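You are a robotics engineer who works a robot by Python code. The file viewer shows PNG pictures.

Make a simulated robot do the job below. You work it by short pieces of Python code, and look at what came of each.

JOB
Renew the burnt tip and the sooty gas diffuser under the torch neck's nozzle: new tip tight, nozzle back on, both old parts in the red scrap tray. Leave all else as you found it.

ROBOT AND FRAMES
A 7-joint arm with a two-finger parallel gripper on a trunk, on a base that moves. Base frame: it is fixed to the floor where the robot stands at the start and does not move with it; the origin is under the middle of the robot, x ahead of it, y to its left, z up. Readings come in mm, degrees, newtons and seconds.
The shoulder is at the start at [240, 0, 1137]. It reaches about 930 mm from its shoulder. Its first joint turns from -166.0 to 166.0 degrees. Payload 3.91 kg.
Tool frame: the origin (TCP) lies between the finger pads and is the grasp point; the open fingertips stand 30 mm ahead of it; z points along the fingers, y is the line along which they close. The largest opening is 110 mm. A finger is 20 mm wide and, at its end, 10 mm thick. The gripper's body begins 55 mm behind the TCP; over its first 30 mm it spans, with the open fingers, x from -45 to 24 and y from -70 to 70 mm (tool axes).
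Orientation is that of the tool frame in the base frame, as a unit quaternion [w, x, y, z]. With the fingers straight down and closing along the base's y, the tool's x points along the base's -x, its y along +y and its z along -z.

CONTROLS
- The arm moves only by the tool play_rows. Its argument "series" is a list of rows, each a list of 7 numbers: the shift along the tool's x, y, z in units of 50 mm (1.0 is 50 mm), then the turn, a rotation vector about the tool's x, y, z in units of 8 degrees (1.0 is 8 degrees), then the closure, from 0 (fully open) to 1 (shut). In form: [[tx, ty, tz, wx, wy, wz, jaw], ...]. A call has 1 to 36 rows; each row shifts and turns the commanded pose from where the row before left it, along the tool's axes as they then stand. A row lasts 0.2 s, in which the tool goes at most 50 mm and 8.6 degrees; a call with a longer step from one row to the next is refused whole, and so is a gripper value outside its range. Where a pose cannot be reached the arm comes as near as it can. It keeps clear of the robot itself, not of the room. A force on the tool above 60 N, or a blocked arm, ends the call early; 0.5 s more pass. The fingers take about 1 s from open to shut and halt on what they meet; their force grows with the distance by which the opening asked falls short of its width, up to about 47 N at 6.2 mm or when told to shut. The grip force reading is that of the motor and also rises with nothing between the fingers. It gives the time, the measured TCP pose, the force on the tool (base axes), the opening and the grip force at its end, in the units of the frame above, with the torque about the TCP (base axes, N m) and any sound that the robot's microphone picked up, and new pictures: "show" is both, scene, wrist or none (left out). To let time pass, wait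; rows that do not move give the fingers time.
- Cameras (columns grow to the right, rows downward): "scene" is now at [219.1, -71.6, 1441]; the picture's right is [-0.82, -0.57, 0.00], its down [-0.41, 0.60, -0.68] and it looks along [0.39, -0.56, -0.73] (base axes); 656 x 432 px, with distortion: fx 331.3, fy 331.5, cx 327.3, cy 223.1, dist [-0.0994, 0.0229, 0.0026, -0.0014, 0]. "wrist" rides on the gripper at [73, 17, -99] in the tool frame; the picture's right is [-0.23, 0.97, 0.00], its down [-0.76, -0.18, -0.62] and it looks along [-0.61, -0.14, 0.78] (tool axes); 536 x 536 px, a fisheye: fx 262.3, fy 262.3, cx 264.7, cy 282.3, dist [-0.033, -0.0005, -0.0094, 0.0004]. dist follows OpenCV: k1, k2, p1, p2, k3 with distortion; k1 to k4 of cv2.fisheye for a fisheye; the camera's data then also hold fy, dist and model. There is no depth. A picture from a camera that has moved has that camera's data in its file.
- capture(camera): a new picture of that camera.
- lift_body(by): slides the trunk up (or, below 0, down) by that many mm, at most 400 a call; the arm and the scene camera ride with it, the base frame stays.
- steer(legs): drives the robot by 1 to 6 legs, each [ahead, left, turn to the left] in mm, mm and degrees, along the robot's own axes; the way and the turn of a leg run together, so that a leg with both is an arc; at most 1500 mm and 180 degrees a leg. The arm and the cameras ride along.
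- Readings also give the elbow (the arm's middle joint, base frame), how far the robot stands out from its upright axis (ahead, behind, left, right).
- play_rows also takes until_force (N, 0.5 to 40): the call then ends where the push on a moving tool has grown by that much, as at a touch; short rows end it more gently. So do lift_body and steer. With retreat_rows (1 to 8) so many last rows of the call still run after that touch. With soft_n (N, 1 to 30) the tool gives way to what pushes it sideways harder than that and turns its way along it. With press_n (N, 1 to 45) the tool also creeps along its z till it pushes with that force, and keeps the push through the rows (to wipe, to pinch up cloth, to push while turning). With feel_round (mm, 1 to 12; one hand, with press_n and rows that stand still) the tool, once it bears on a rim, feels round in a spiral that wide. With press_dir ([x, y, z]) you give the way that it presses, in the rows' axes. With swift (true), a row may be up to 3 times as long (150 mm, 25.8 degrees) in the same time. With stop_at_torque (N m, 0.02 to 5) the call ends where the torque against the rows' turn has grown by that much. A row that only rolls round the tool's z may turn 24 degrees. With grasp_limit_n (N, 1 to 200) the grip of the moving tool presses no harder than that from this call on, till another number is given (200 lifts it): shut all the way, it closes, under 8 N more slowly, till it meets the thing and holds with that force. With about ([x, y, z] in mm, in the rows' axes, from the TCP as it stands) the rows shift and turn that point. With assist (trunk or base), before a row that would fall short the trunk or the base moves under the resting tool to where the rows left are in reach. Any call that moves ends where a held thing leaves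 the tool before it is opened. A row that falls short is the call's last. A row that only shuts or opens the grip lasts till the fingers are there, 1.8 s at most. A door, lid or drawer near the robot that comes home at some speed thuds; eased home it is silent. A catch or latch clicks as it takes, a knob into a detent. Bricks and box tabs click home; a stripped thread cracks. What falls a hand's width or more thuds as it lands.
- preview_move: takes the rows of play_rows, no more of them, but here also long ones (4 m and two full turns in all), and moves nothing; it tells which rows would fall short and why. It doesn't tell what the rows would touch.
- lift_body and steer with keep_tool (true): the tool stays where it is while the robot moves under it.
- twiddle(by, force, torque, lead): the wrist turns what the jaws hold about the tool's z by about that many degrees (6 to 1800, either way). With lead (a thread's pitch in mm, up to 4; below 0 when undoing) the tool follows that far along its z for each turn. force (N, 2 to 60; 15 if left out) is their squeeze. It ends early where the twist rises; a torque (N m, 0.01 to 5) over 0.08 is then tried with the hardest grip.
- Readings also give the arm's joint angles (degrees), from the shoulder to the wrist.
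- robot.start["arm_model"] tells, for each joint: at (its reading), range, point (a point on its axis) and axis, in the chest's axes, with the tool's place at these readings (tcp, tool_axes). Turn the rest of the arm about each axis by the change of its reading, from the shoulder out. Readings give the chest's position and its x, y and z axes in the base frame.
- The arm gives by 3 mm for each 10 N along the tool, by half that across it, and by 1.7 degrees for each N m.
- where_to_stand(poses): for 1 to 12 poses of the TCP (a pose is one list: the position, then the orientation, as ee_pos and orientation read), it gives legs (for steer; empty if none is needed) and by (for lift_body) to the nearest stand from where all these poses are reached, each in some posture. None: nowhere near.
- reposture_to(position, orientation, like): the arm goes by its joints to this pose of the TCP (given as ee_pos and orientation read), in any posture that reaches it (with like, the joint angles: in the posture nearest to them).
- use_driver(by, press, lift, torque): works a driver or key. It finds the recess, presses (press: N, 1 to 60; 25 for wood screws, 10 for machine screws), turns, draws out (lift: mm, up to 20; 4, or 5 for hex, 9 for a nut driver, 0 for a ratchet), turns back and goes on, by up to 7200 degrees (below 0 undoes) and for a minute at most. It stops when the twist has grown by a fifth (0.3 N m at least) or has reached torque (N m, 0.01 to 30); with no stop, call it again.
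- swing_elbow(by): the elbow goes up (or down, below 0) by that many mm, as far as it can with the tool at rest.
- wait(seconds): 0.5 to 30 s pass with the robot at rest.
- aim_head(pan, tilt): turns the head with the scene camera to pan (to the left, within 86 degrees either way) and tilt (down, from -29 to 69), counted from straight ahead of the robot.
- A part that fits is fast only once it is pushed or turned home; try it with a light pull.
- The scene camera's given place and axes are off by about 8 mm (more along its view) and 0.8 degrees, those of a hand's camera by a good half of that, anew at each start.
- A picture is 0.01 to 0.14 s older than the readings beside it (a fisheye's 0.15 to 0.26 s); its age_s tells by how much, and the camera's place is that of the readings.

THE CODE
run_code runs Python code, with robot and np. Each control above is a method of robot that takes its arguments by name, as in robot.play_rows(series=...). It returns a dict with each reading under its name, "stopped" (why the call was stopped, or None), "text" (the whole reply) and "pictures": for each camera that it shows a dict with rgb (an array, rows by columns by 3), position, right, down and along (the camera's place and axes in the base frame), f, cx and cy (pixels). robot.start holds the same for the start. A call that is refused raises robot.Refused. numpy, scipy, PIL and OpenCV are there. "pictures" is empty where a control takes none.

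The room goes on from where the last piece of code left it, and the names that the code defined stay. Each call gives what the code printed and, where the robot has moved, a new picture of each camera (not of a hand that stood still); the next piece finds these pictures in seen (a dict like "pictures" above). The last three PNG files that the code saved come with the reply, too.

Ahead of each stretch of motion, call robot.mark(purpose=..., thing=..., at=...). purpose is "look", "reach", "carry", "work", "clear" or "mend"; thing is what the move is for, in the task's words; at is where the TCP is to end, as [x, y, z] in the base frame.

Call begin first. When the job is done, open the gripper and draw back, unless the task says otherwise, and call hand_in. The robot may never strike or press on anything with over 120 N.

Request:
begin()

```text
The code runs in /workdir/runs/start0.
clock: 0.0
ee_pos: [341.8, -403.9, 1118.6]
orientation: [0.0, 0.0, 1.0, 0.001]
wrist_force: [0.8, 0.4, -0.3]
torque: [0.0, -0.02, 0.02]
grip_width: 109.8
gripper_force: 0.0
joint angles: [16.6, 103.9, 70.2, 113.0, -110.9, -102.1, -134.3]
elbow: [564.9, -132.6, 1233.2]
trunk travel left (down, up): [-652.0, 30.0]
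robot x, y, heading: [2.0, 0.1, 0.3]
stands out: [634.0, 340.0, 340.0, 474.0]
chest position: [140.3, -0.9, 1137.6]
chest axes: [[1.0, 0.0, 0.0], [0.0, 1.0, 0.0], [0.0, 0.0, 1.0]]
head pan, tilt: [-55.6, 46.9]
at 0 s; pictures: scene, wrist
```

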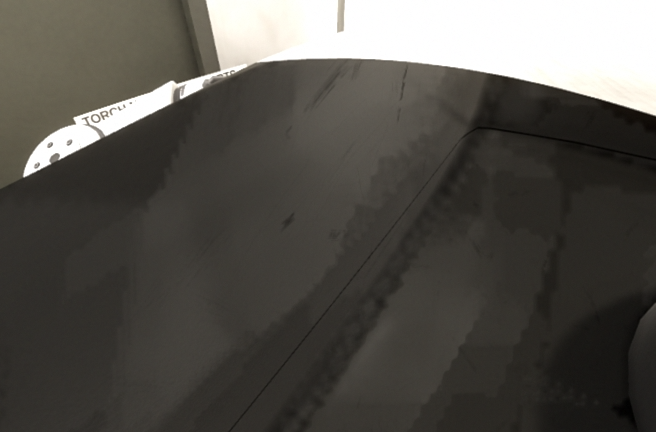

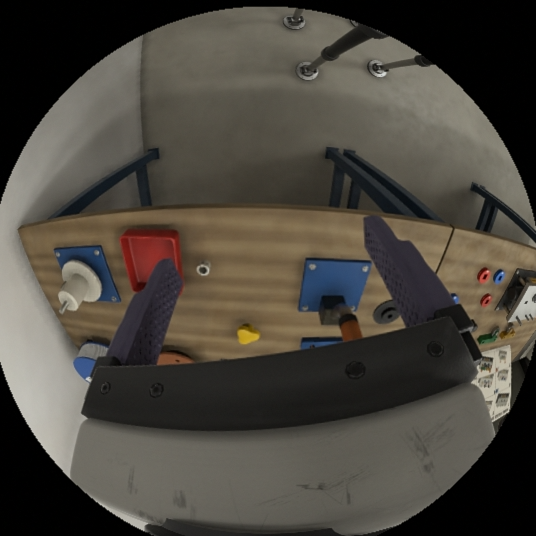

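```python
s=robot.start
for k,v in s.items():
    if k not in('pictures',): print(k, v)
for c,p in s['pictures'].items():
    print(c,{k:v for k,v in p.items() if k!='rgb'})
from PIL import Image
im=Image.fromarray(s['pictures']['wrist']['rgb']).resize((1608,1608),Image.LANCZOS); im.save('w.png')
print([m for m in dir(robot) if not m.startswith('_')])
```

```text
stopped None
text clock: 0.0
ee_pos: [341.8, -403.9, 1118.6]
orientation: [0.0, 0.0, 1.0, 0.001]
wrist_force: [0.8, 0.4, -0.3]
torque: [0.0, -0.02, 0.02]
grip_width: 109.8
gripper_force: 0.0
joint angles: [16.6, 103.9, 70.2, 113.0, -110.9, -102.1, -134.3]
elbow: [564.9, -132.6, 1233.2]
trunk travel left (down, up): [-652.0, 30.0]
robot x, y, heading: [2.0, 0.1, 0.3]
stands out: [634.0, 340.0, 340.0, 474.0]
chest position: [140.3, -0.9, 1137.6]
chest axes: [[1.0, 0.0, 0.0], [0.0, 1.0, 0.0], [0.0, 0.0, 1.0]]
head pan, tilt: [-55.6, 46.9]
clock 0.0
ee_pos [341.8, -403.9, 1118.6]
orientation [0.0, 0.0, 1.0, 0.001]
wrist_force [0.8, 0.4, -0.3]
torque [0.0, -0.02, 0.02]
grip_width 109.8
gripper_force 0.0
joint angles [16.6, 103.9, 70.2, 113.0, -110.9, -102.1, -134.3]
elbow [564.9, -132.6, 1233.2]
trunk travel left (down, up) [-652.0, 30.0]
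robot x, y, heading [2.0, 0.1, 0.3]
stands out [634.0, 340.0, 340.0, 474.0]
chest position [140.3, -0.9, 1137.6]
chest axes [[1.0, 0.0, 0.0], [0.0, 1.0, 0.0], [0.0, 0.0, 1.0]]
head pan, tilt [-55.6, 46.9]
arm_model {'at': [16.64, 103.87, 70.17, 113.01, -110.94, -102.08, -134.32], 'range': [[-164.0, 164.0], [-66.0, 124.0], [-147.0, 147.0], [2.0, 147.0], [-164.0, 164.0], [-115.0, 115.0], [-172.0, 172.0]], 'point': [[100.0, 0.0, 100.0], [100.0, 0.0, 0.0], [200.5, -30.0, 25.9], [422.6, -131.0, 97.9], [369.3, -232.8, 134.4], [202.1, -404.0, 185.6], [202.1, -404.0, 115.6]], 'axis': [[0.0, 0.0, -1.0], [-0.2863, -0.9581, 0.0], [0.9302, -0.278, 0.2398], [0.119, -0.3895, -0.9133], [-0.6833, -0.6995, 0.2093], [-0.7154, 0.6988, 0.0], [0.0, 0.0, -1.0]], 'slides': [False, False, False, False, False, False, False], 'tcp': [202.1, -404.0, -19.4], 'tool_axes': [[-1.0, 0.0001, 0.0], [0.0001, 1.0, 0.0], [0.0, 0.0, -1.0]]}
scene {'position': array([ 219.1,  -71.6, 1441. ]), 'right': array([-0.8247, -0.5655,  0.    ]), 'down': array([-0.4129,  0.6022, -0.6832]), 'along': array([ 0.3864, -0.5635, -0.7302]), 'f': 331.3, 'cx': 327.3, 'cy': 223.1, 'fy': 331.5, 'dist': array([-0.0994,  0.0229,  0.0026, -0.0014,  0.    ]), 'model': 'radial', 'age_s': 0.046}
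wrist {'position': array([ 268. , -386.1, 1217.1]), 'right': array([ 2.277e-01,  9.737e-01, -5.000e-04]), 'down': array([ 0.7615, -0.1777,  0.6234]), 'along': array([ 0.6069, -0.1424, -0.782 ]), 'f': 262.3, 'cx': 264.7, 'cy': 282.3, 'fy': 262.3, 'dist': array([-0.033 , -0.0005, -0.0094,  0.0004]), 'model': 'fisheye', 'age_s': 0.216}
['Refused', 'start']
at 0 s; pictures: w.png
```

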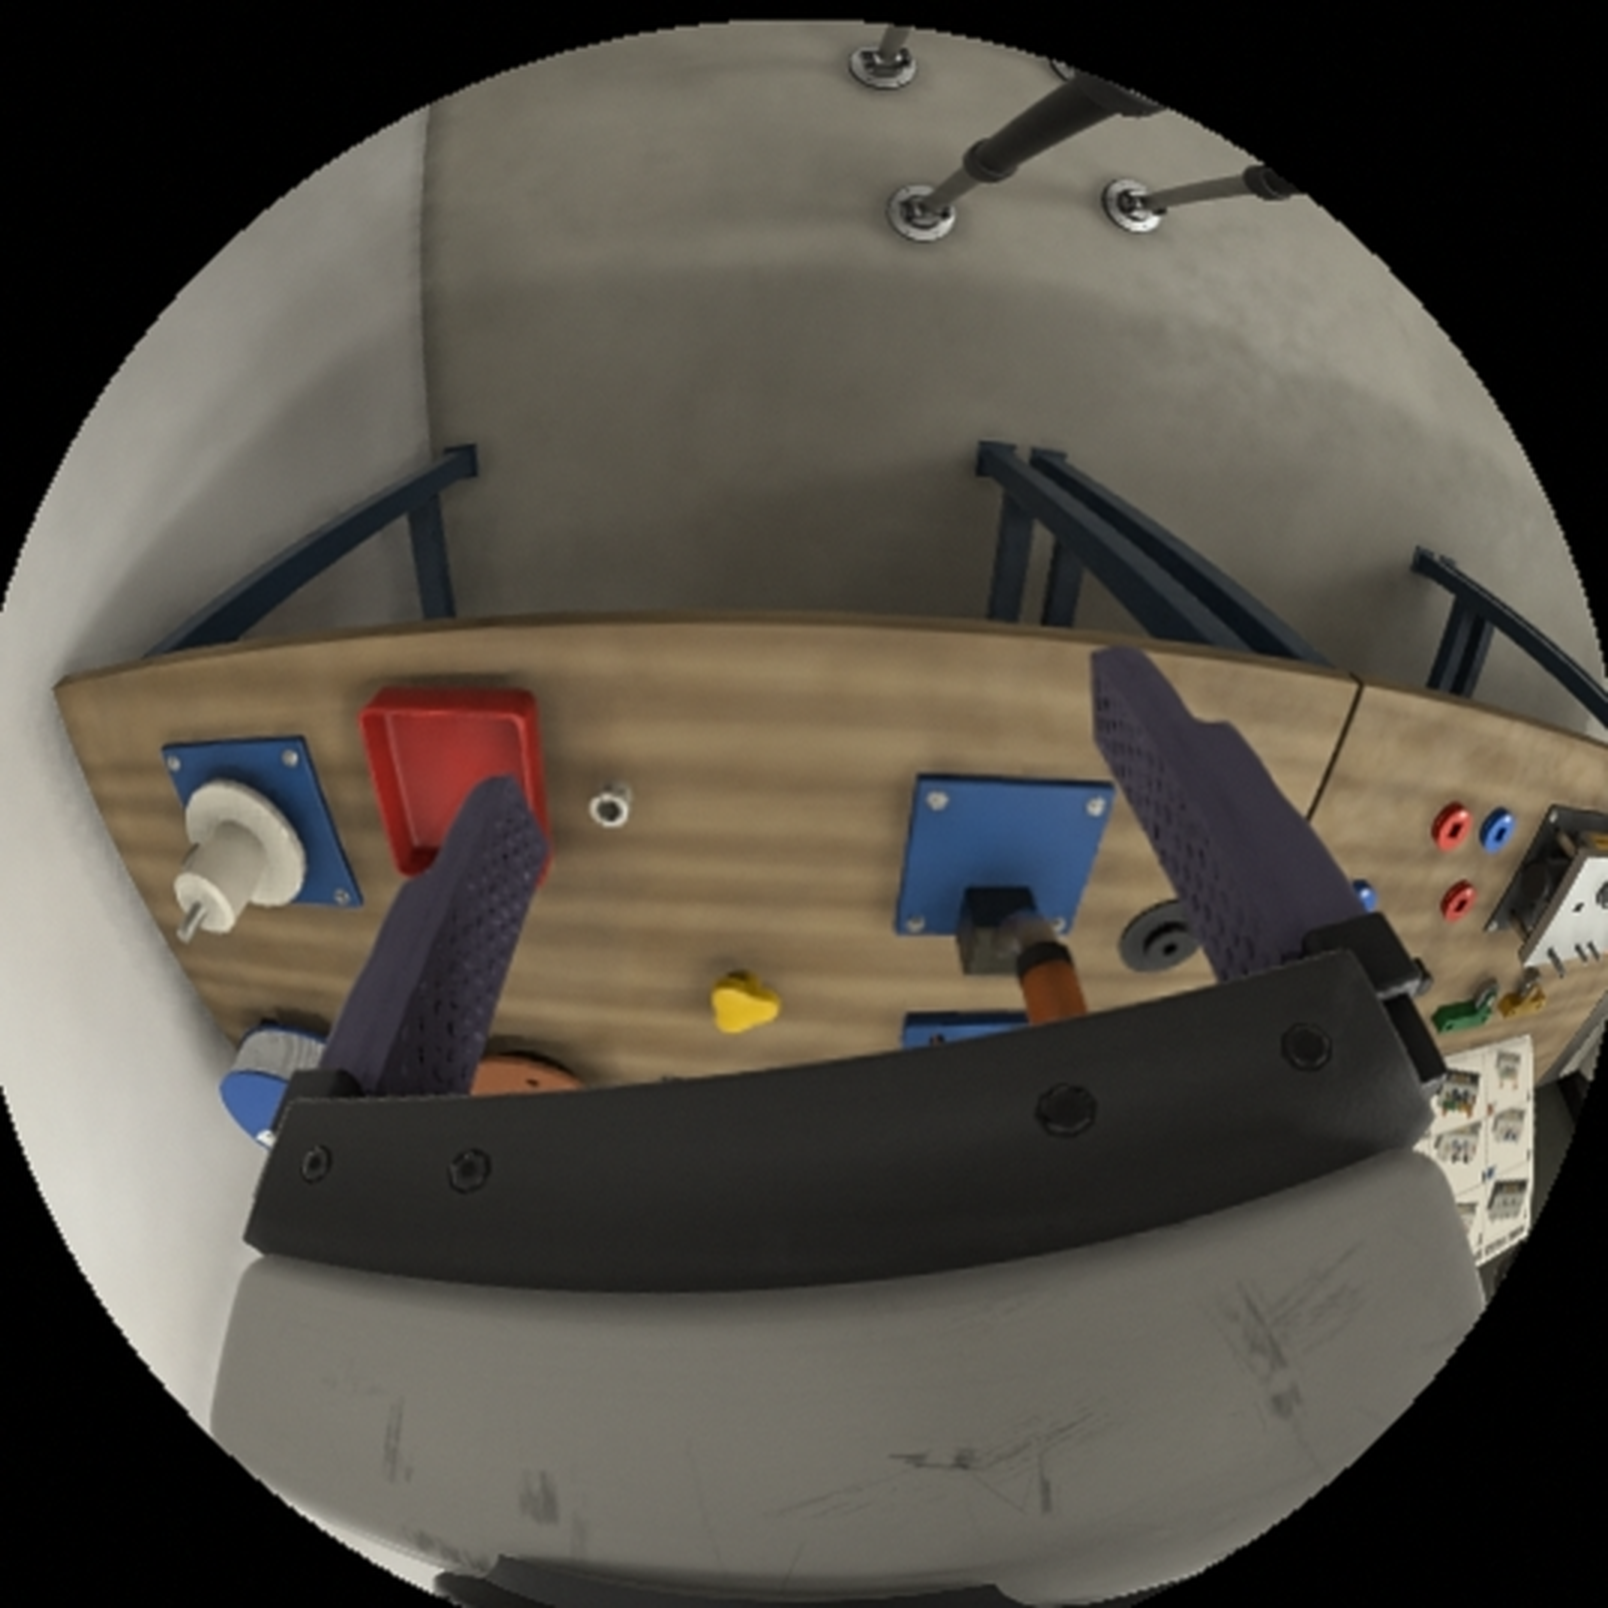

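```python
import cv2
from scipy.spatial.transform import Rotation as R
np.set_printoptions(precision=2,suppress=True)
def Kmat(p): return np.array([[p['f'],0,p['cx']],[0,p.get('fy',p['f']),p['cy']],[0,0,1.]])
def ray(p,u,v):
    pts=np.array([[[u,v]]],float)
    if p['model']=='fisheye':
        x=(u-p['cx'])/p['f']; y=(v-p['cy'])/p['fy']; td=np.hypot(x,y); k=p['dist']; t=td
        for _ in range(30):
            f=t*(1+k[0]*t**2+k[1]*t**4+k[2]*t**6+k[3]*t**8)-td
            t-=f/(1+3*k[0]*t**2+5*k[1]*t**4+7*k[2]*t**6+9*k[3]*t**8)
        c=np.array([x/max(td,1e-9)*np.sin(t),y/max(td,1e-9)*np.sin(t),np.cos(t)])
    else:
        q=cv2.undistortPointsIter(pts,Kmat(p),np.array(p['dist']),None,None,(3,50,1e-9))[0,0]; c=np.array([q[0],q[1],1.])
    d=c[0]*p['right']+c[1]*p['down']+c[2]*p['along']
    return np.array(p['position'],float),d/np.linalg.norm(d)
def onz(p,u,v,z):
    o,d=ray(p,u,v); return o+d*(z-o[2])/d[2]
def proj(p,P):
    P=np.atleast_2d(np.array(P,float))-p['position']
    c=np.stack([P@p['right'],P@p['down'],P@p['along']],1)
    if p['model']=='fisheye':
        r=np.hypot(c[:,0],c[:,1]); t=np.arctan2(r,c[:,2]);k=p['dist']
        td=t*(1+k[0]*t**2+k[1]*t**4+k[2]*t**6+k[3]*t**8)
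        return np.stack([p['cx']+p['f']*td*c[:,0]/r,p['cy']+p['fy']*td*c[:,1]/r],1).squeeze()
    return cv2.projectPoints(c,np.zeros(3),np.zeros(3),Kmat(p),np.array(p['dist']))[0].squeeze()
def tri(rays):
    A=np.zeros((3,3));b=np.zeros(3)
    for o,d in rays:
        M=np.eye(3)-np.outer(d,d);A+=M;b+=M@o
    P=np.linalg.solve(A,b)
    return P,[round(float(np.linalg.norm(np.cross(P-o,d))),2) for o,d in rays]
def crop(p,x0,y0,x1,y1,s=4,name='c.png',gamma=1.0):
    a=p['rgb'][y0:y1,x0:x1]
    if gamma!=1: a=(255*(a/255.)**gamma).astype(np.uint8)
    Image.fromarray(a).resize(((x1-x0)*s,(y1-y0)*s),Image.BICUBIC).save(name)
w0=robot.start['pictures']['wrist']
for z in (750,850,900):
    print(z,[onz(w0,u/3,v/3,z) for u,v in [(800,620),(1000,900),(450,780),(60,690),(1360,680)]])
print(onz(w0,460/3,460/3,0),onz(w0,995/3,460/3,0))
```

```text
750 [array([ 452.49, -425.69,  750.  ]), array([ 723.74, -318.39,  750.  ]), array([ 507.06, -712.35,  750.  ]), array([  276.42, -1125.24,   750.  ]), array([567.14,   8.64, 750.  ])]
850 [array([ 413.  , -417.22,  850.  ]), array([ 626.18, -332.89,  850.  ]), array([ 455.88, -642.5 ,  850.  ]), array([ 274.62, -967.  ,  850.  ]), array([503.1 , -75.87, 850.  ])]
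900 [array([ 393.25, -412.98,  900.  ]), array([ 577.39, -340.13,  900.  ]), array([ 430.29, -607.58,  900.  ]), array([ 273.72, -887.88,  900.  ]), array([ 471.07, -118.12,  900.  ])]
[ 315.18 -949.91    0.  ] [ 536.42 -129.76    0.  ]
at 0 s; pictures: none, as the robot has not moved
```

```python
s0=robot.start['pictures']['scene']
for uv in [(100,120),(230,72),(55,155),(330,60),(0,185),(650,115)]:
    o,d=ray(s0,*uv); print(uv,d,np.degrees(np.arctan2(d[1],d[0])),np.degrees(np.arcsin(-d[2])))
robot.mark(purpose="look",thing="torch neck and the bench",at=[341.8,-403.9,1118.6])
r=robot.aim_head(pan=-20,tilt=35)
print(r['text']); print({k:v for k,v in r['pictures']['scene'].items() if k!='rgb'})
```

```text
(100, 120) [ 0.88 -0.28 -0.39] -17.499625851076054 23.253876185858974
(230, 72) [ 0.72 -0.59 -0.36] -39.153599690824464 20.878557702733303
(55, 155) [ 0.89 -0.15 -0.43] -9.488268459863189 25.39997986603819
(330, 60) [ 0.52 -0.78 -0.34] -56.03753094361856 20.05714582839625
(0, 185) [ 0.9  -0.02 -0.44] -1.4213568683030076 25.834623601434814
(650, 115) [-0.23 -0.92 -0.32] -104.21377662822505 18.524407824621356
clock: 1.4
ee_pos: [341.7, -403.9, 1118.6]
orientation: [0.0, 0.0, 1.0, 0.001]
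wrist_force: [0.1, -0.3, -0.7]
torque: [-0.04, -0.01, -0.01]
grip_width: 109.8
gripper_force: 0.0
joint angles: [16.6, 103.9, 70.2, 113.0, -110.9, -102.1, -134.3]
elbow: [564.9, -132.6, 1233.2]
trunk travel left (down, up): [-652.0, 30.0]
robot x, y, heading: [2.0, 0.1, 0.3]
stands out: [634.0, 340.0, 340.0, 474.0]
chest position: [140.3, -0.9, 1137.6]
chest axes: [[1.0, 0.0, 0.0], [0.0, 1.0, 0.0], [0.0, 0.0, 1.0]]
head pan, tilt: [-19.9, 35.0]
{'position': array([ 260.8,  -32.9, 1460.2]), 'right': array([-0.34, -0.94,  0.  ]), 'down': array([-0.54,  0.2 , -0.82]), 'along': array([ 0.77, -0.28, -0.57]), 'f': 331.3, 'cx': 327.3, 'cy': 223.1, 'fy': 331.5, 'dist': array([-0.1 ,  0.02,  0.  , -0.  ,  0.  ]), 'model': 'radial', 'age_s': 0.018}
at 1 s; pictures: scene, wrist
```

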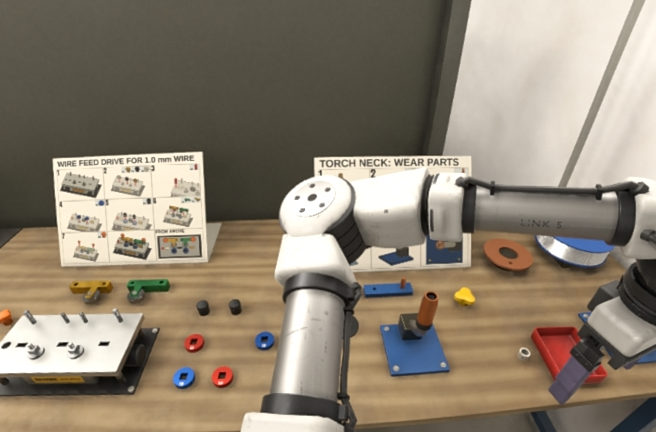

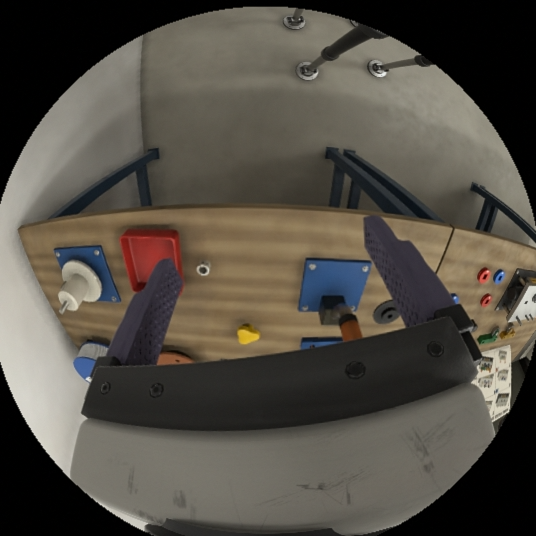

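```python
np.set_printoptions(precision=3,suppress=True)
def avg(cam,n=6):
    ps=[robot.capture(camera=cam)['pictures'][cam] for _ in range(n)]
    p=dict(ps[-1]); p['rgb']=np.mean([q['rgb'].astype(float) for q in ps],0).round().astype(np.uint8); return p
s1=avg('scene'); w1=avg('wrist')
crop(s1,340,260,500,390,8,'a.png'); crop(s1,305,145,485,280,7,'b.png'); crop(w1,280,240,420,360,8,'c.png')
```

```text
at 1 s; pictures: a.png, b.png, c.png
```

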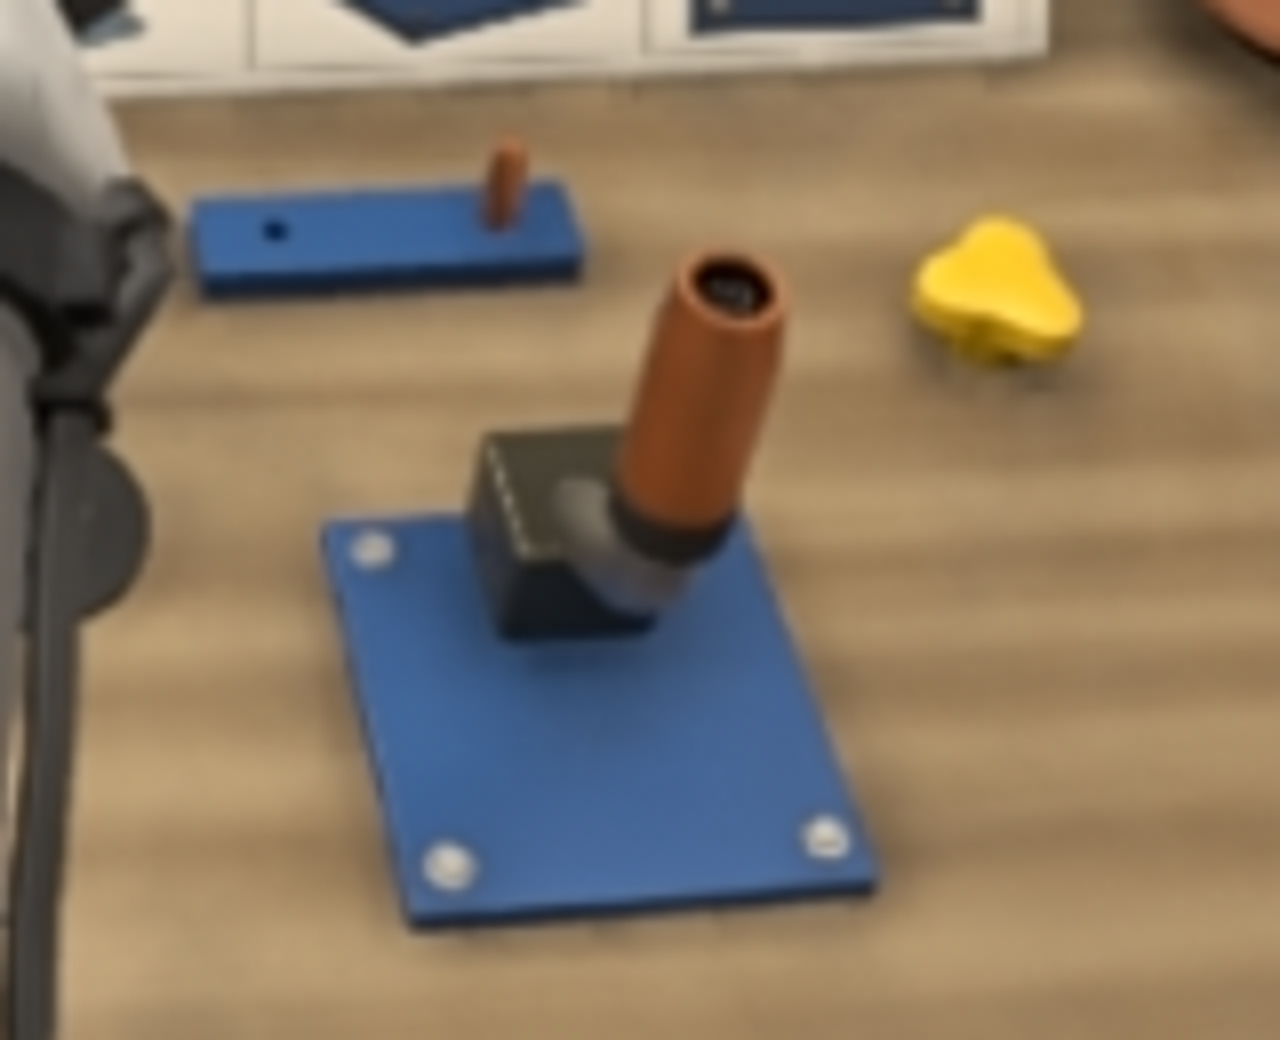

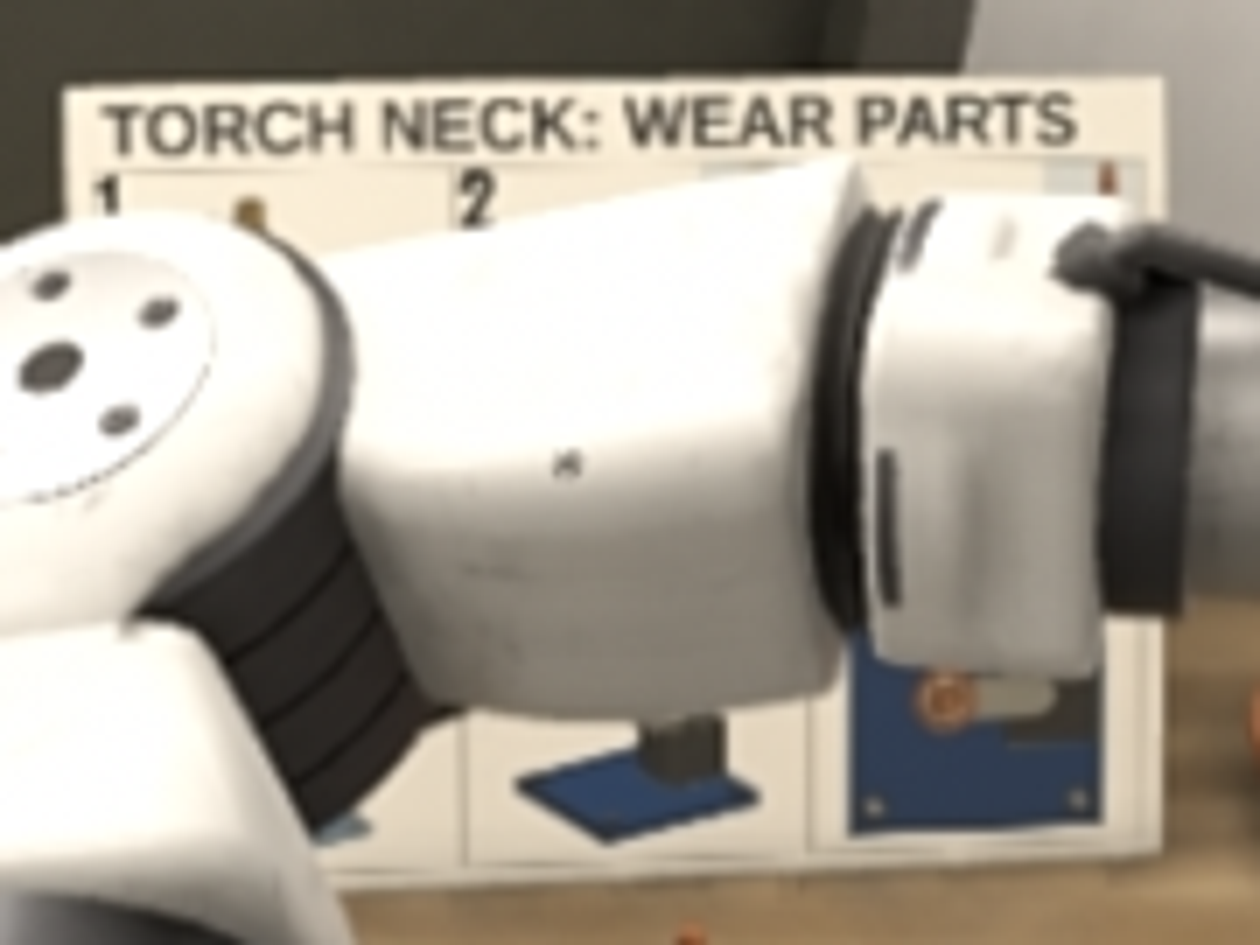

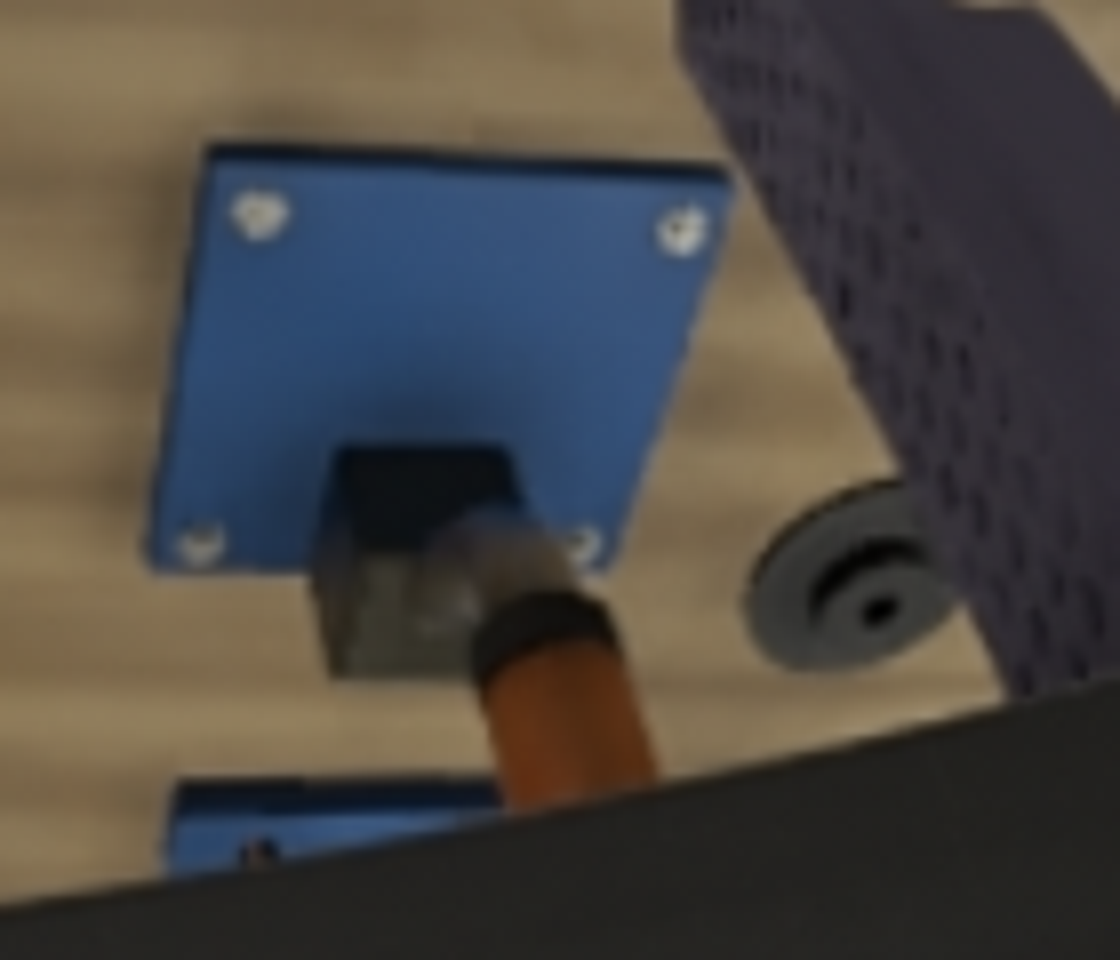

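```python
def S(x,y): return (340+(x+.5)/8-.5,260+(y+.5)/8-.5)
def W(x,y): return (280+(x+.5)/8-.5,240+(y+.5)/8-.5)
for n,a,b in [('screw nearR',S(827,836),W(260,214)),('screw nearL',S(450,866),W(682,229)),('screw farL',S(372,549),W(579,545)),('corner nearR',S(875,876),W(208,160)),('corner nearL',S(410,914),W(730,186)),('tip base',S(500,222),W(258,855))]:
    print(n,tri([ray(s1,*a),ray(w1,*b)]))
print('ring',tri([ray(s1,524.5,351),ray(w1,202.5,270)]))
print('knob',tri([ray(s1,464,295),ray(w1,247,335)]))
crop(s1,500,310,620,400,10,'a.png'); crop(w1,110,215,230,305,10,'b.png')
```

```text
screw nearR (array([ 519.455, -366.827,  875.141]), [0.68, 0.68])
screw nearL (array([ 545.738, -276.65 ,  873.374]), [1.82, 1.82])
screw farL (array([ 634.488, -301.599,  874.6  ]), [2.18, 2.18])
corner nearR (array([ 508.765, -375.231,  868.559]), [0.74, 0.74])
corner nearL (array([ 540.638, -263.767,  868.117]), [1.72, 1.72])
tip base (array([ 722.506, -390.336,  882.051]), [1.76, 1.76])
ring (array([ 478.63 , -537.377,  883.382]), [1.11, 1.11])
knob (array([ 643.386, -509.966,  889.711]), [1.42, 1.42])
at 1 s; pictures: a.png, b.png
```

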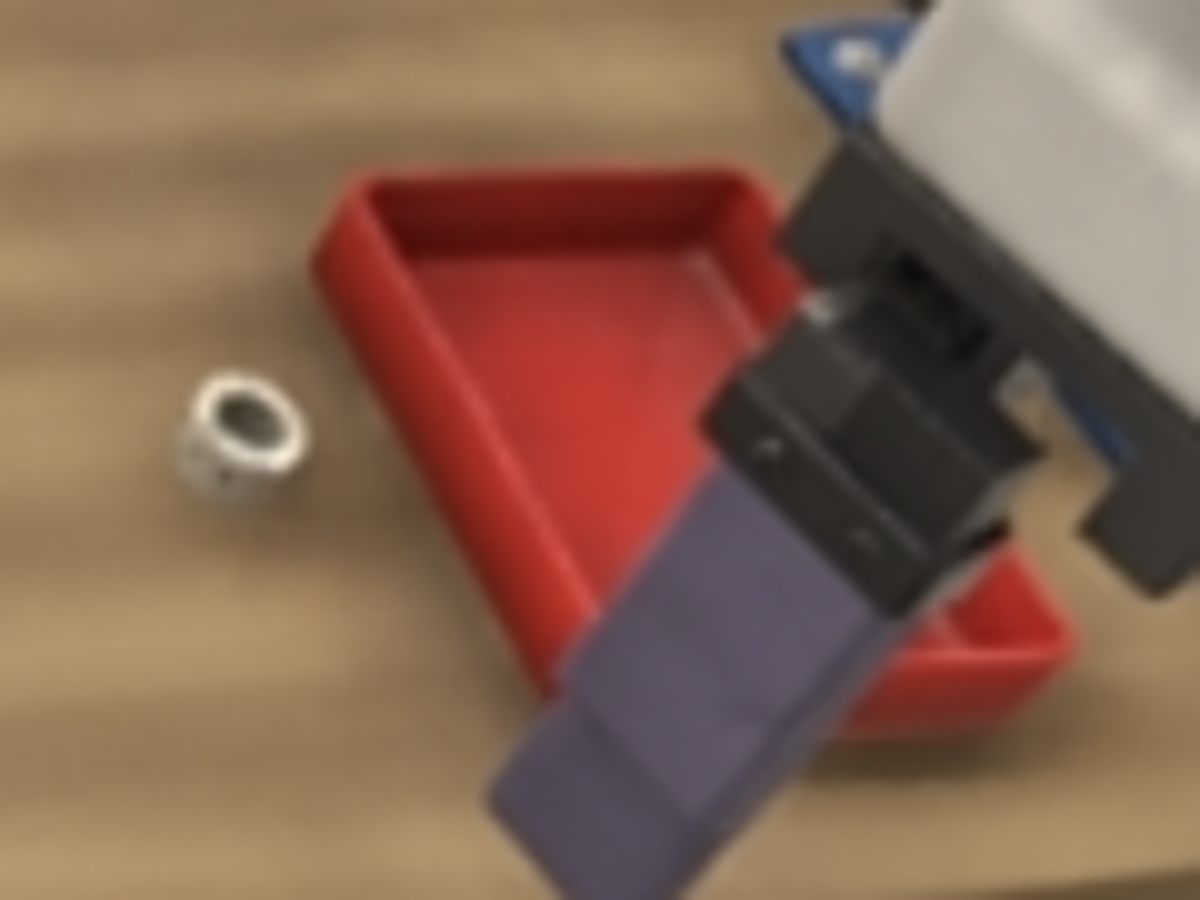

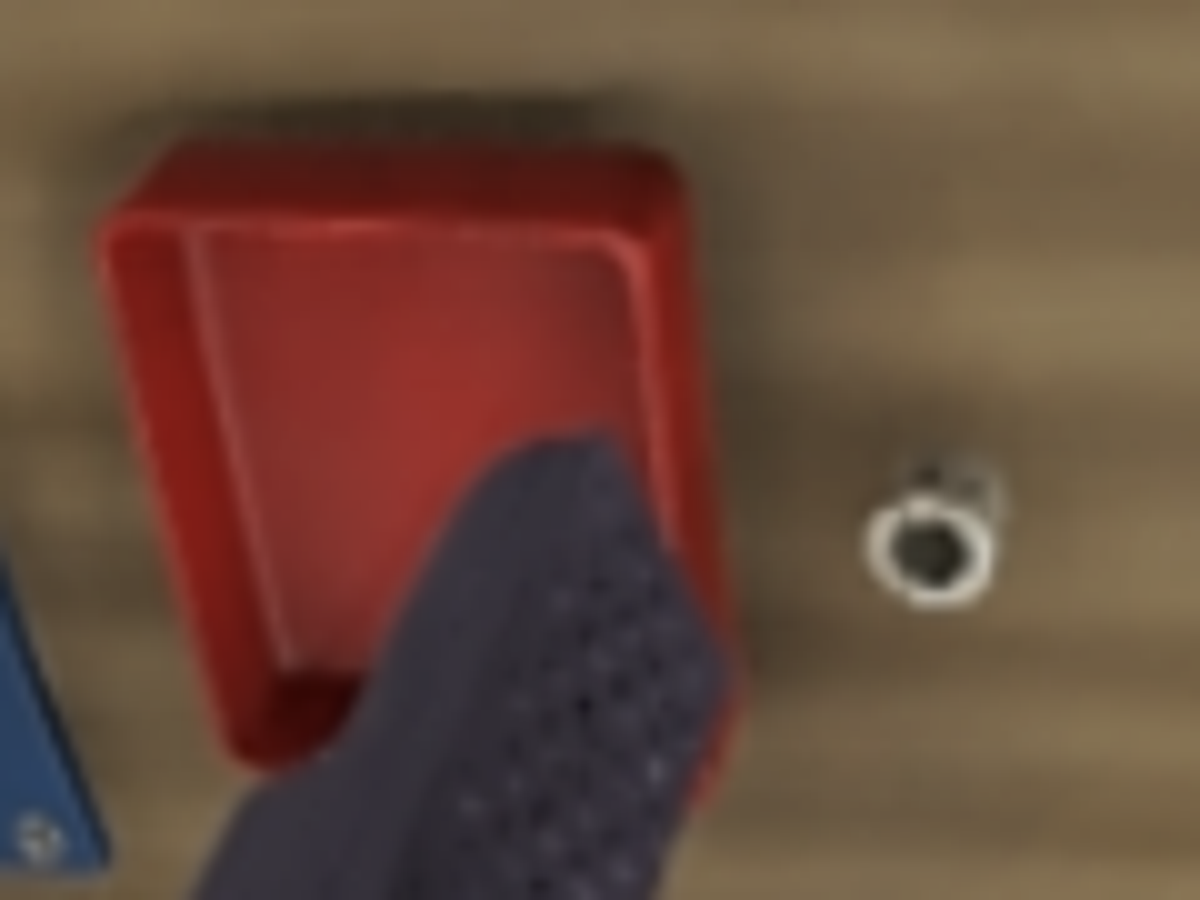

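```python
print('collar',tri([ray(s1,*S(678,484)),ray(w1,*W(548,690))]))
for z in (1000,1020,1040,1060): print(onz(s1,*S(732,288),z))
print('tiptop',[onz(s1,*S(511,148),z) for z in (895,905,915)])
print('hole',onz(s1,*S(275,230),880))
print('tray',[onz(s1,500+x/10,310+y/10,890) for x,y in [(360,180),(745,172),(1070,650)]],[onz(w1,110+x/10,215+y/10,890) for x,y in [(105,220),(640,240),(230,770)]])
def Rq(q): return R.from_quat([q[1],q[2],q[3],q[0]])
def qof(Rm):
    q=Rm.as_quat(); return [q[3],q[0],q[1],q[2]]
Rdown=R.from_matrix(np.array([[-1,0,0],[0,1,0],[0,0,-1.]]))
def Ryaw(a): return R.from_euler('z',a,degrees=True)*Rdown
def rows_from(poses,p0,R0):
    rows=[];p=np.array(p0,float);Rc=R0
    for P,Rn,j in poses:
        d=Rc.inv().apply(np.array(P)-p)/50; w=np.degrees((Rc.inv()*Rn).as_rotvec())/8
        rows.append([*map(float,d),*map(float,w),float(j)]);p=np.array(P,float);Rc=Rn
    return rows
last=r
for yaw in (0,-45,-90,45):
    rows=rows_from([([560,-335,1100],Ryaw(yaw),0.3)],last['ee_pos'],Rq(last['orientation']))
    print(yaw,robot.preview_move(series=rows)['text'])
```

```text
collar (array([ 563.821, -331.402,  973.399]), [0.53, 0.53])
[ 591.969 -359.159 1000.   ]
[ 577.577 -344.98  1020.   ]
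[ 563.185 -330.801 1040.   ]
[ 548.792 -316.622 1060.   ]
tiptop [array([ 739.835, -402.734,  895.   ]), array([ 731.36 , -396.191,  905.   ]), array([ 722.884, -389.647,  915.   ])]
hole [ 746.893 -327.924  880.   ]
tray [array([ 508.419, -598.474,  890.   ]), array([ 476.491, -682.232,  890.   ]), array([ 371.295, -643.107,  890.   ])] [array([ 381.184, -646.331,  890.   ]), array([ 411.466, -557.795,  890.   ]), array([ 489.304, -684.61 ,  890.   ])]
0 every row is in reach
-45 every row is in reach
-90 every row is in reach
45 every row is in reach
at 1 s; pictures: scene, wrist
```

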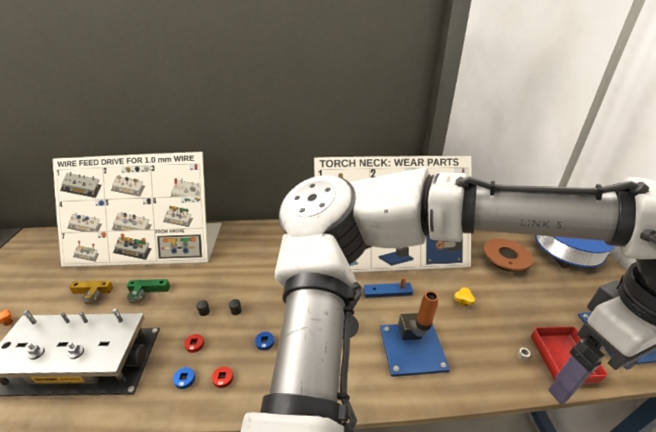

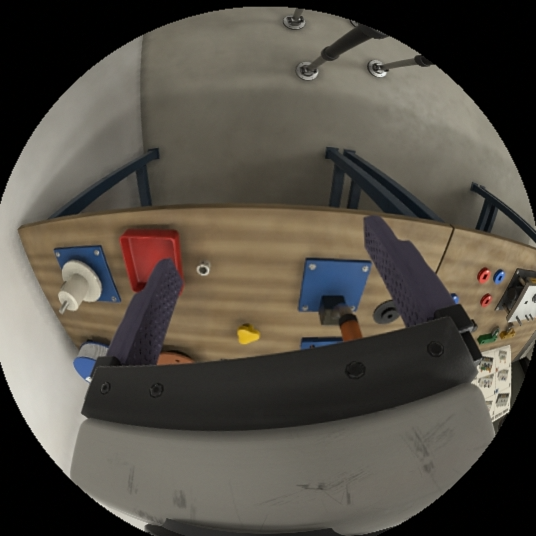

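```python
am=robot.start['arm_model']; chest=np.array(robot.start['chest position'])
def fk(q):
    T=np.eye(4); pts=[]
    for i in range(7):
        a=np.array(am['axis'][i]);p=np.array(am['point'][i]); pts.append((T@np.r_[p,1])[:3]+chest)
        Rm=R.from_rotvec(a/np.linalg.norm(a)*np.radians(q[i]-am['at'][i])).as_matrix()
        M=np.eye(4);M[:3,:3]=Rm;M[:3,3]=p-Rm@p;T=T@M
    return (T@np.r_[am['tcp'],1])[:3]+chest,R.from_matrix(T[:3,:3]@np.array(am['tool_axes']).T),pts
def ik(P,Rt,q0):
    q=np.array(q0,float)
    def e(q):
        p,Rm,_=fk(q);return np.r_[np.array(P)-p,(Rt*Rm.inv()).as_rotvec()*300]
    for _ in range(200):
        e0=e(q)
        if np.linalg.norm(e0)<0.05:break
        J=np.array([(e(q+np.eye(7)[i]*0.01)-e0)/0.01 for i in range(7)]).T
        dq=-np.linalg.pinv(J)@e0; q+=dq*min(1,2/np.abs(dq).max())
    return q
for yaw in (0,-15,-45,-90,-105):
    for P in ([563,-331,1060],[722,-390,930],[478,-537,900],[440,-620,930]):
        q=ik(P,Ryaw(yaw),am['at']); print(yaw,P,q.round(0),fk(q)[2][3].round(0))
```

```text
0 [563, -331, 1060] [  -8.   94.   74.  108.  -99. -104. -102.] [ 600.   16. 1170.]
0 [722, -390, 930] [  2.  87.  87.  73. -87. -92. -76.] [ 598.  -50. 1123.]
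0 [478, -537, 900] [  25.   87.   92.   83.  -88.  -88. -107.] [ 552. -183. 1120.]
0 [440, -620, 930] [  41.   90.   91.   63.  -90.  -90. -104.] [ 491. -262. 1138.]
-15 [563, -331, 1060] [  -8.   92.   73.  108.  -98. -106.  -87.] [ 601.   14. 1163.]
-15 [722, -390, 930] [  2.  87.  86.  73. -86. -93. -61.] [ 598.  -50. 1121.]
-15 [478, -537, 900] [ 25.  87.  91.  83. -87. -88. -92.] [ 552. -183. 1118.]
-15 [440, -620, 930] [ 41.  90.  90.  63. -90. -90. -89.] [ 491. -262. 1135.]
-45 [563, -331, 1060] [  -7.   90.   71.  108.  -96. -108.  -57.] [ 602.    9. 1149.]
-45 [722, -390, 930] [  2.  86.  85.  73. -85. -93. -31.] [ 598.  -51. 1117.]
-45 [478, -537, 900] [ 25.  86.  90.  83. -86. -89. -62.] [ 552. -183. 1113.]
-45 [440, -620, 930] [ 41.  89.  89.  63. -89. -91. -59.] [ 491. -262. 1132.]
-90 [563, -331, 1060] [  -6.   87.   68.  108.  -94. -111.  -13.] [ 602.    3. 1132.]
-90 [722, -390, 930] [  2.  86.  85.  73. -84. -94.  15.] [ 598.  -51. 1113.]
-90 [478, -537, 900] [ 25.  85.  89.  83. -85. -90. -17.] [ 551. -183. 1108.]
-90 [440, -620, 930] [ 41.  88.  87.  63. -87. -91. -14.] [ 491. -262. 1128.]
-105 [563, -331, 1060] [  -5.   86.   68.  108.  -93. -112.    2.] [ 602.    1. 1127.]
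-105 [722, -390, 930] [  2.  85.  84.  73. -84. -94.  30.] [ 598.  -51. 1112.]
-105 [478, -537, 900] [ 25.  85.  89.  83. -85. -90.  -2.] [ 551. -183. 1106.]
-105 [440, -620, 930] [ 41.  88.  87.  63. -87. -92.   1.] [ 490. -262. 1127.]
at 1 s; pictures: none, as the robot has not moved
```

```python
from scipy.spatial.transform import Slerp
log=[]; views=[]
jaw_now=0.0
def J(w): return float(np.clip(1-w/110.,0,1))
def yaw_of(q): 
    x=Rq(q).apply([1,0,0]); return float(np.degrees(np.arctan2(-x[1],-x[0])))
def rep(r):
    global last; last=r; log.append({k:v for k,v in r.items() if k!='pictures'})
    known=('clock','ee_pos','orientation','wrist_force','torque','grip_width','gripper_force','joint angles','elbow','trunk travel','robot x','stands out','chest','head pan')
    extra=[l for l in r['text'].split('\n') if not l.startswith(known)]
    print('t',r['clock'],'pos',r['ee_pos'],'yaw %.1f'%yaw_of(r['orientation']),'z',Rq(r['orientation']).apply([0,0,1]),'F',r['wrist_force'],'T',r['torque'],'w',r['grip_width'],'gf',r['gripper_force'],'q',r['joint angles'],'stop',r['stopped'],extra)
    return r
def path(wps,yaw=None,jaw=None,n=None,vmax=40,blend=30,jaw_span=(0,1),start=None):
    p0=np.array(last['ee_pos'] if start is None else start,float);R0=Rq(last['orientation'])
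    R1=R0 if yaw is None else Ryaw(yaw)
    P=[p0]+[np.array(w,float) for w in wps]; pts=[P[0]]
    for i in range(1,len(P)-1):
        a,b,c=P[i-1],P[i],P[i+1]; la,lc=np.linalg.norm(b-a),np.linalg.norm(c-b)
        A=b+(a-b)/la*min(blend,la*.5);C=b+(c-b)/lc*min(blend,lc*.5)
        pts+=[(1-t)**2*A+2*t*(1-t)*b+t*t*C for t in np.linspace(0,1,12)]
    pts.append(P[-1]);pts=np.array(pts);s=np.r_[0,np.cumsum(np.linalg.norm(np.diff(pts,axis=0),axis=1)+1e-9)]
    ang=np.degrees((R0.inv()*R1).magnitude())
    if n is None: n=int(min(36,max(2,np.ceil(s[-1]*1.5/vmax),np.ceil(ang*1.5/8))))
    sl=Slerp([0,1],R.concatenate([R0,R1]));j1=jaw_now if jaw is None else jaw;poses=[]
    for k in range(1,n+1):
        t=k/n;u=min(1,3*t*t-2*t**3);uj=np.clip((t-jaw_span[0])/(jaw_span[1]-jaw_span[0]),0,1)
        poses.append(([np.interp(u*s[-1],s,pts[:,i]) for i in range(3)],sl(u),jaw_now+(j1-jaw_now)*uj))
    return rows_from(poses,p0,R0)
def play(rows,**k):
    global jaw_now
    r=robot.play_rows(series=rows,**k); jaw_now=rows[-1][6]; return rep(r)
def snap(n=6):
    w=avg('wrist',n);s=avg('scene',n)
    v={'w':w,'s':s,'p':np.array(last['ee_pos']),'q':last['orientation'],'g':last['grip_width']};views.append(v);print('view',len(views)-1);return w,s
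views.append({'w':w1,'s':s1,'p':np.array(last['ee_pos']),'q':last['orientation'],'g':109.8})
robot.mark(purpose="reach",thing="nozzle",at=[563,-331,1100])
play(path([[563,-331,1100]],yaw=-75,jaw=J(50)))
w,s=snap()
crop(w,0,0,536,536,3,'a.png');crop(s,280,120,560,400,5,'b.png')
```

```text
t 4.9 pos [563.5, -330.6, 1099.7] yaw -75.2 z [-0.005 -0.004 -1.   ] F [-0.5, -0.1, 0.2] T [0.01, 0.05, 0.0] w 49.8 gf 0.0 q [-9.1, 102.8, 74.6, 105.3, -106.9, -100.7, -24.4] stop None ["joints allow a turn about the tool's z of: [200.0, -150.0]"]
view 1
at 5 s; pictures: scene, wrist, a.png, b.png
```

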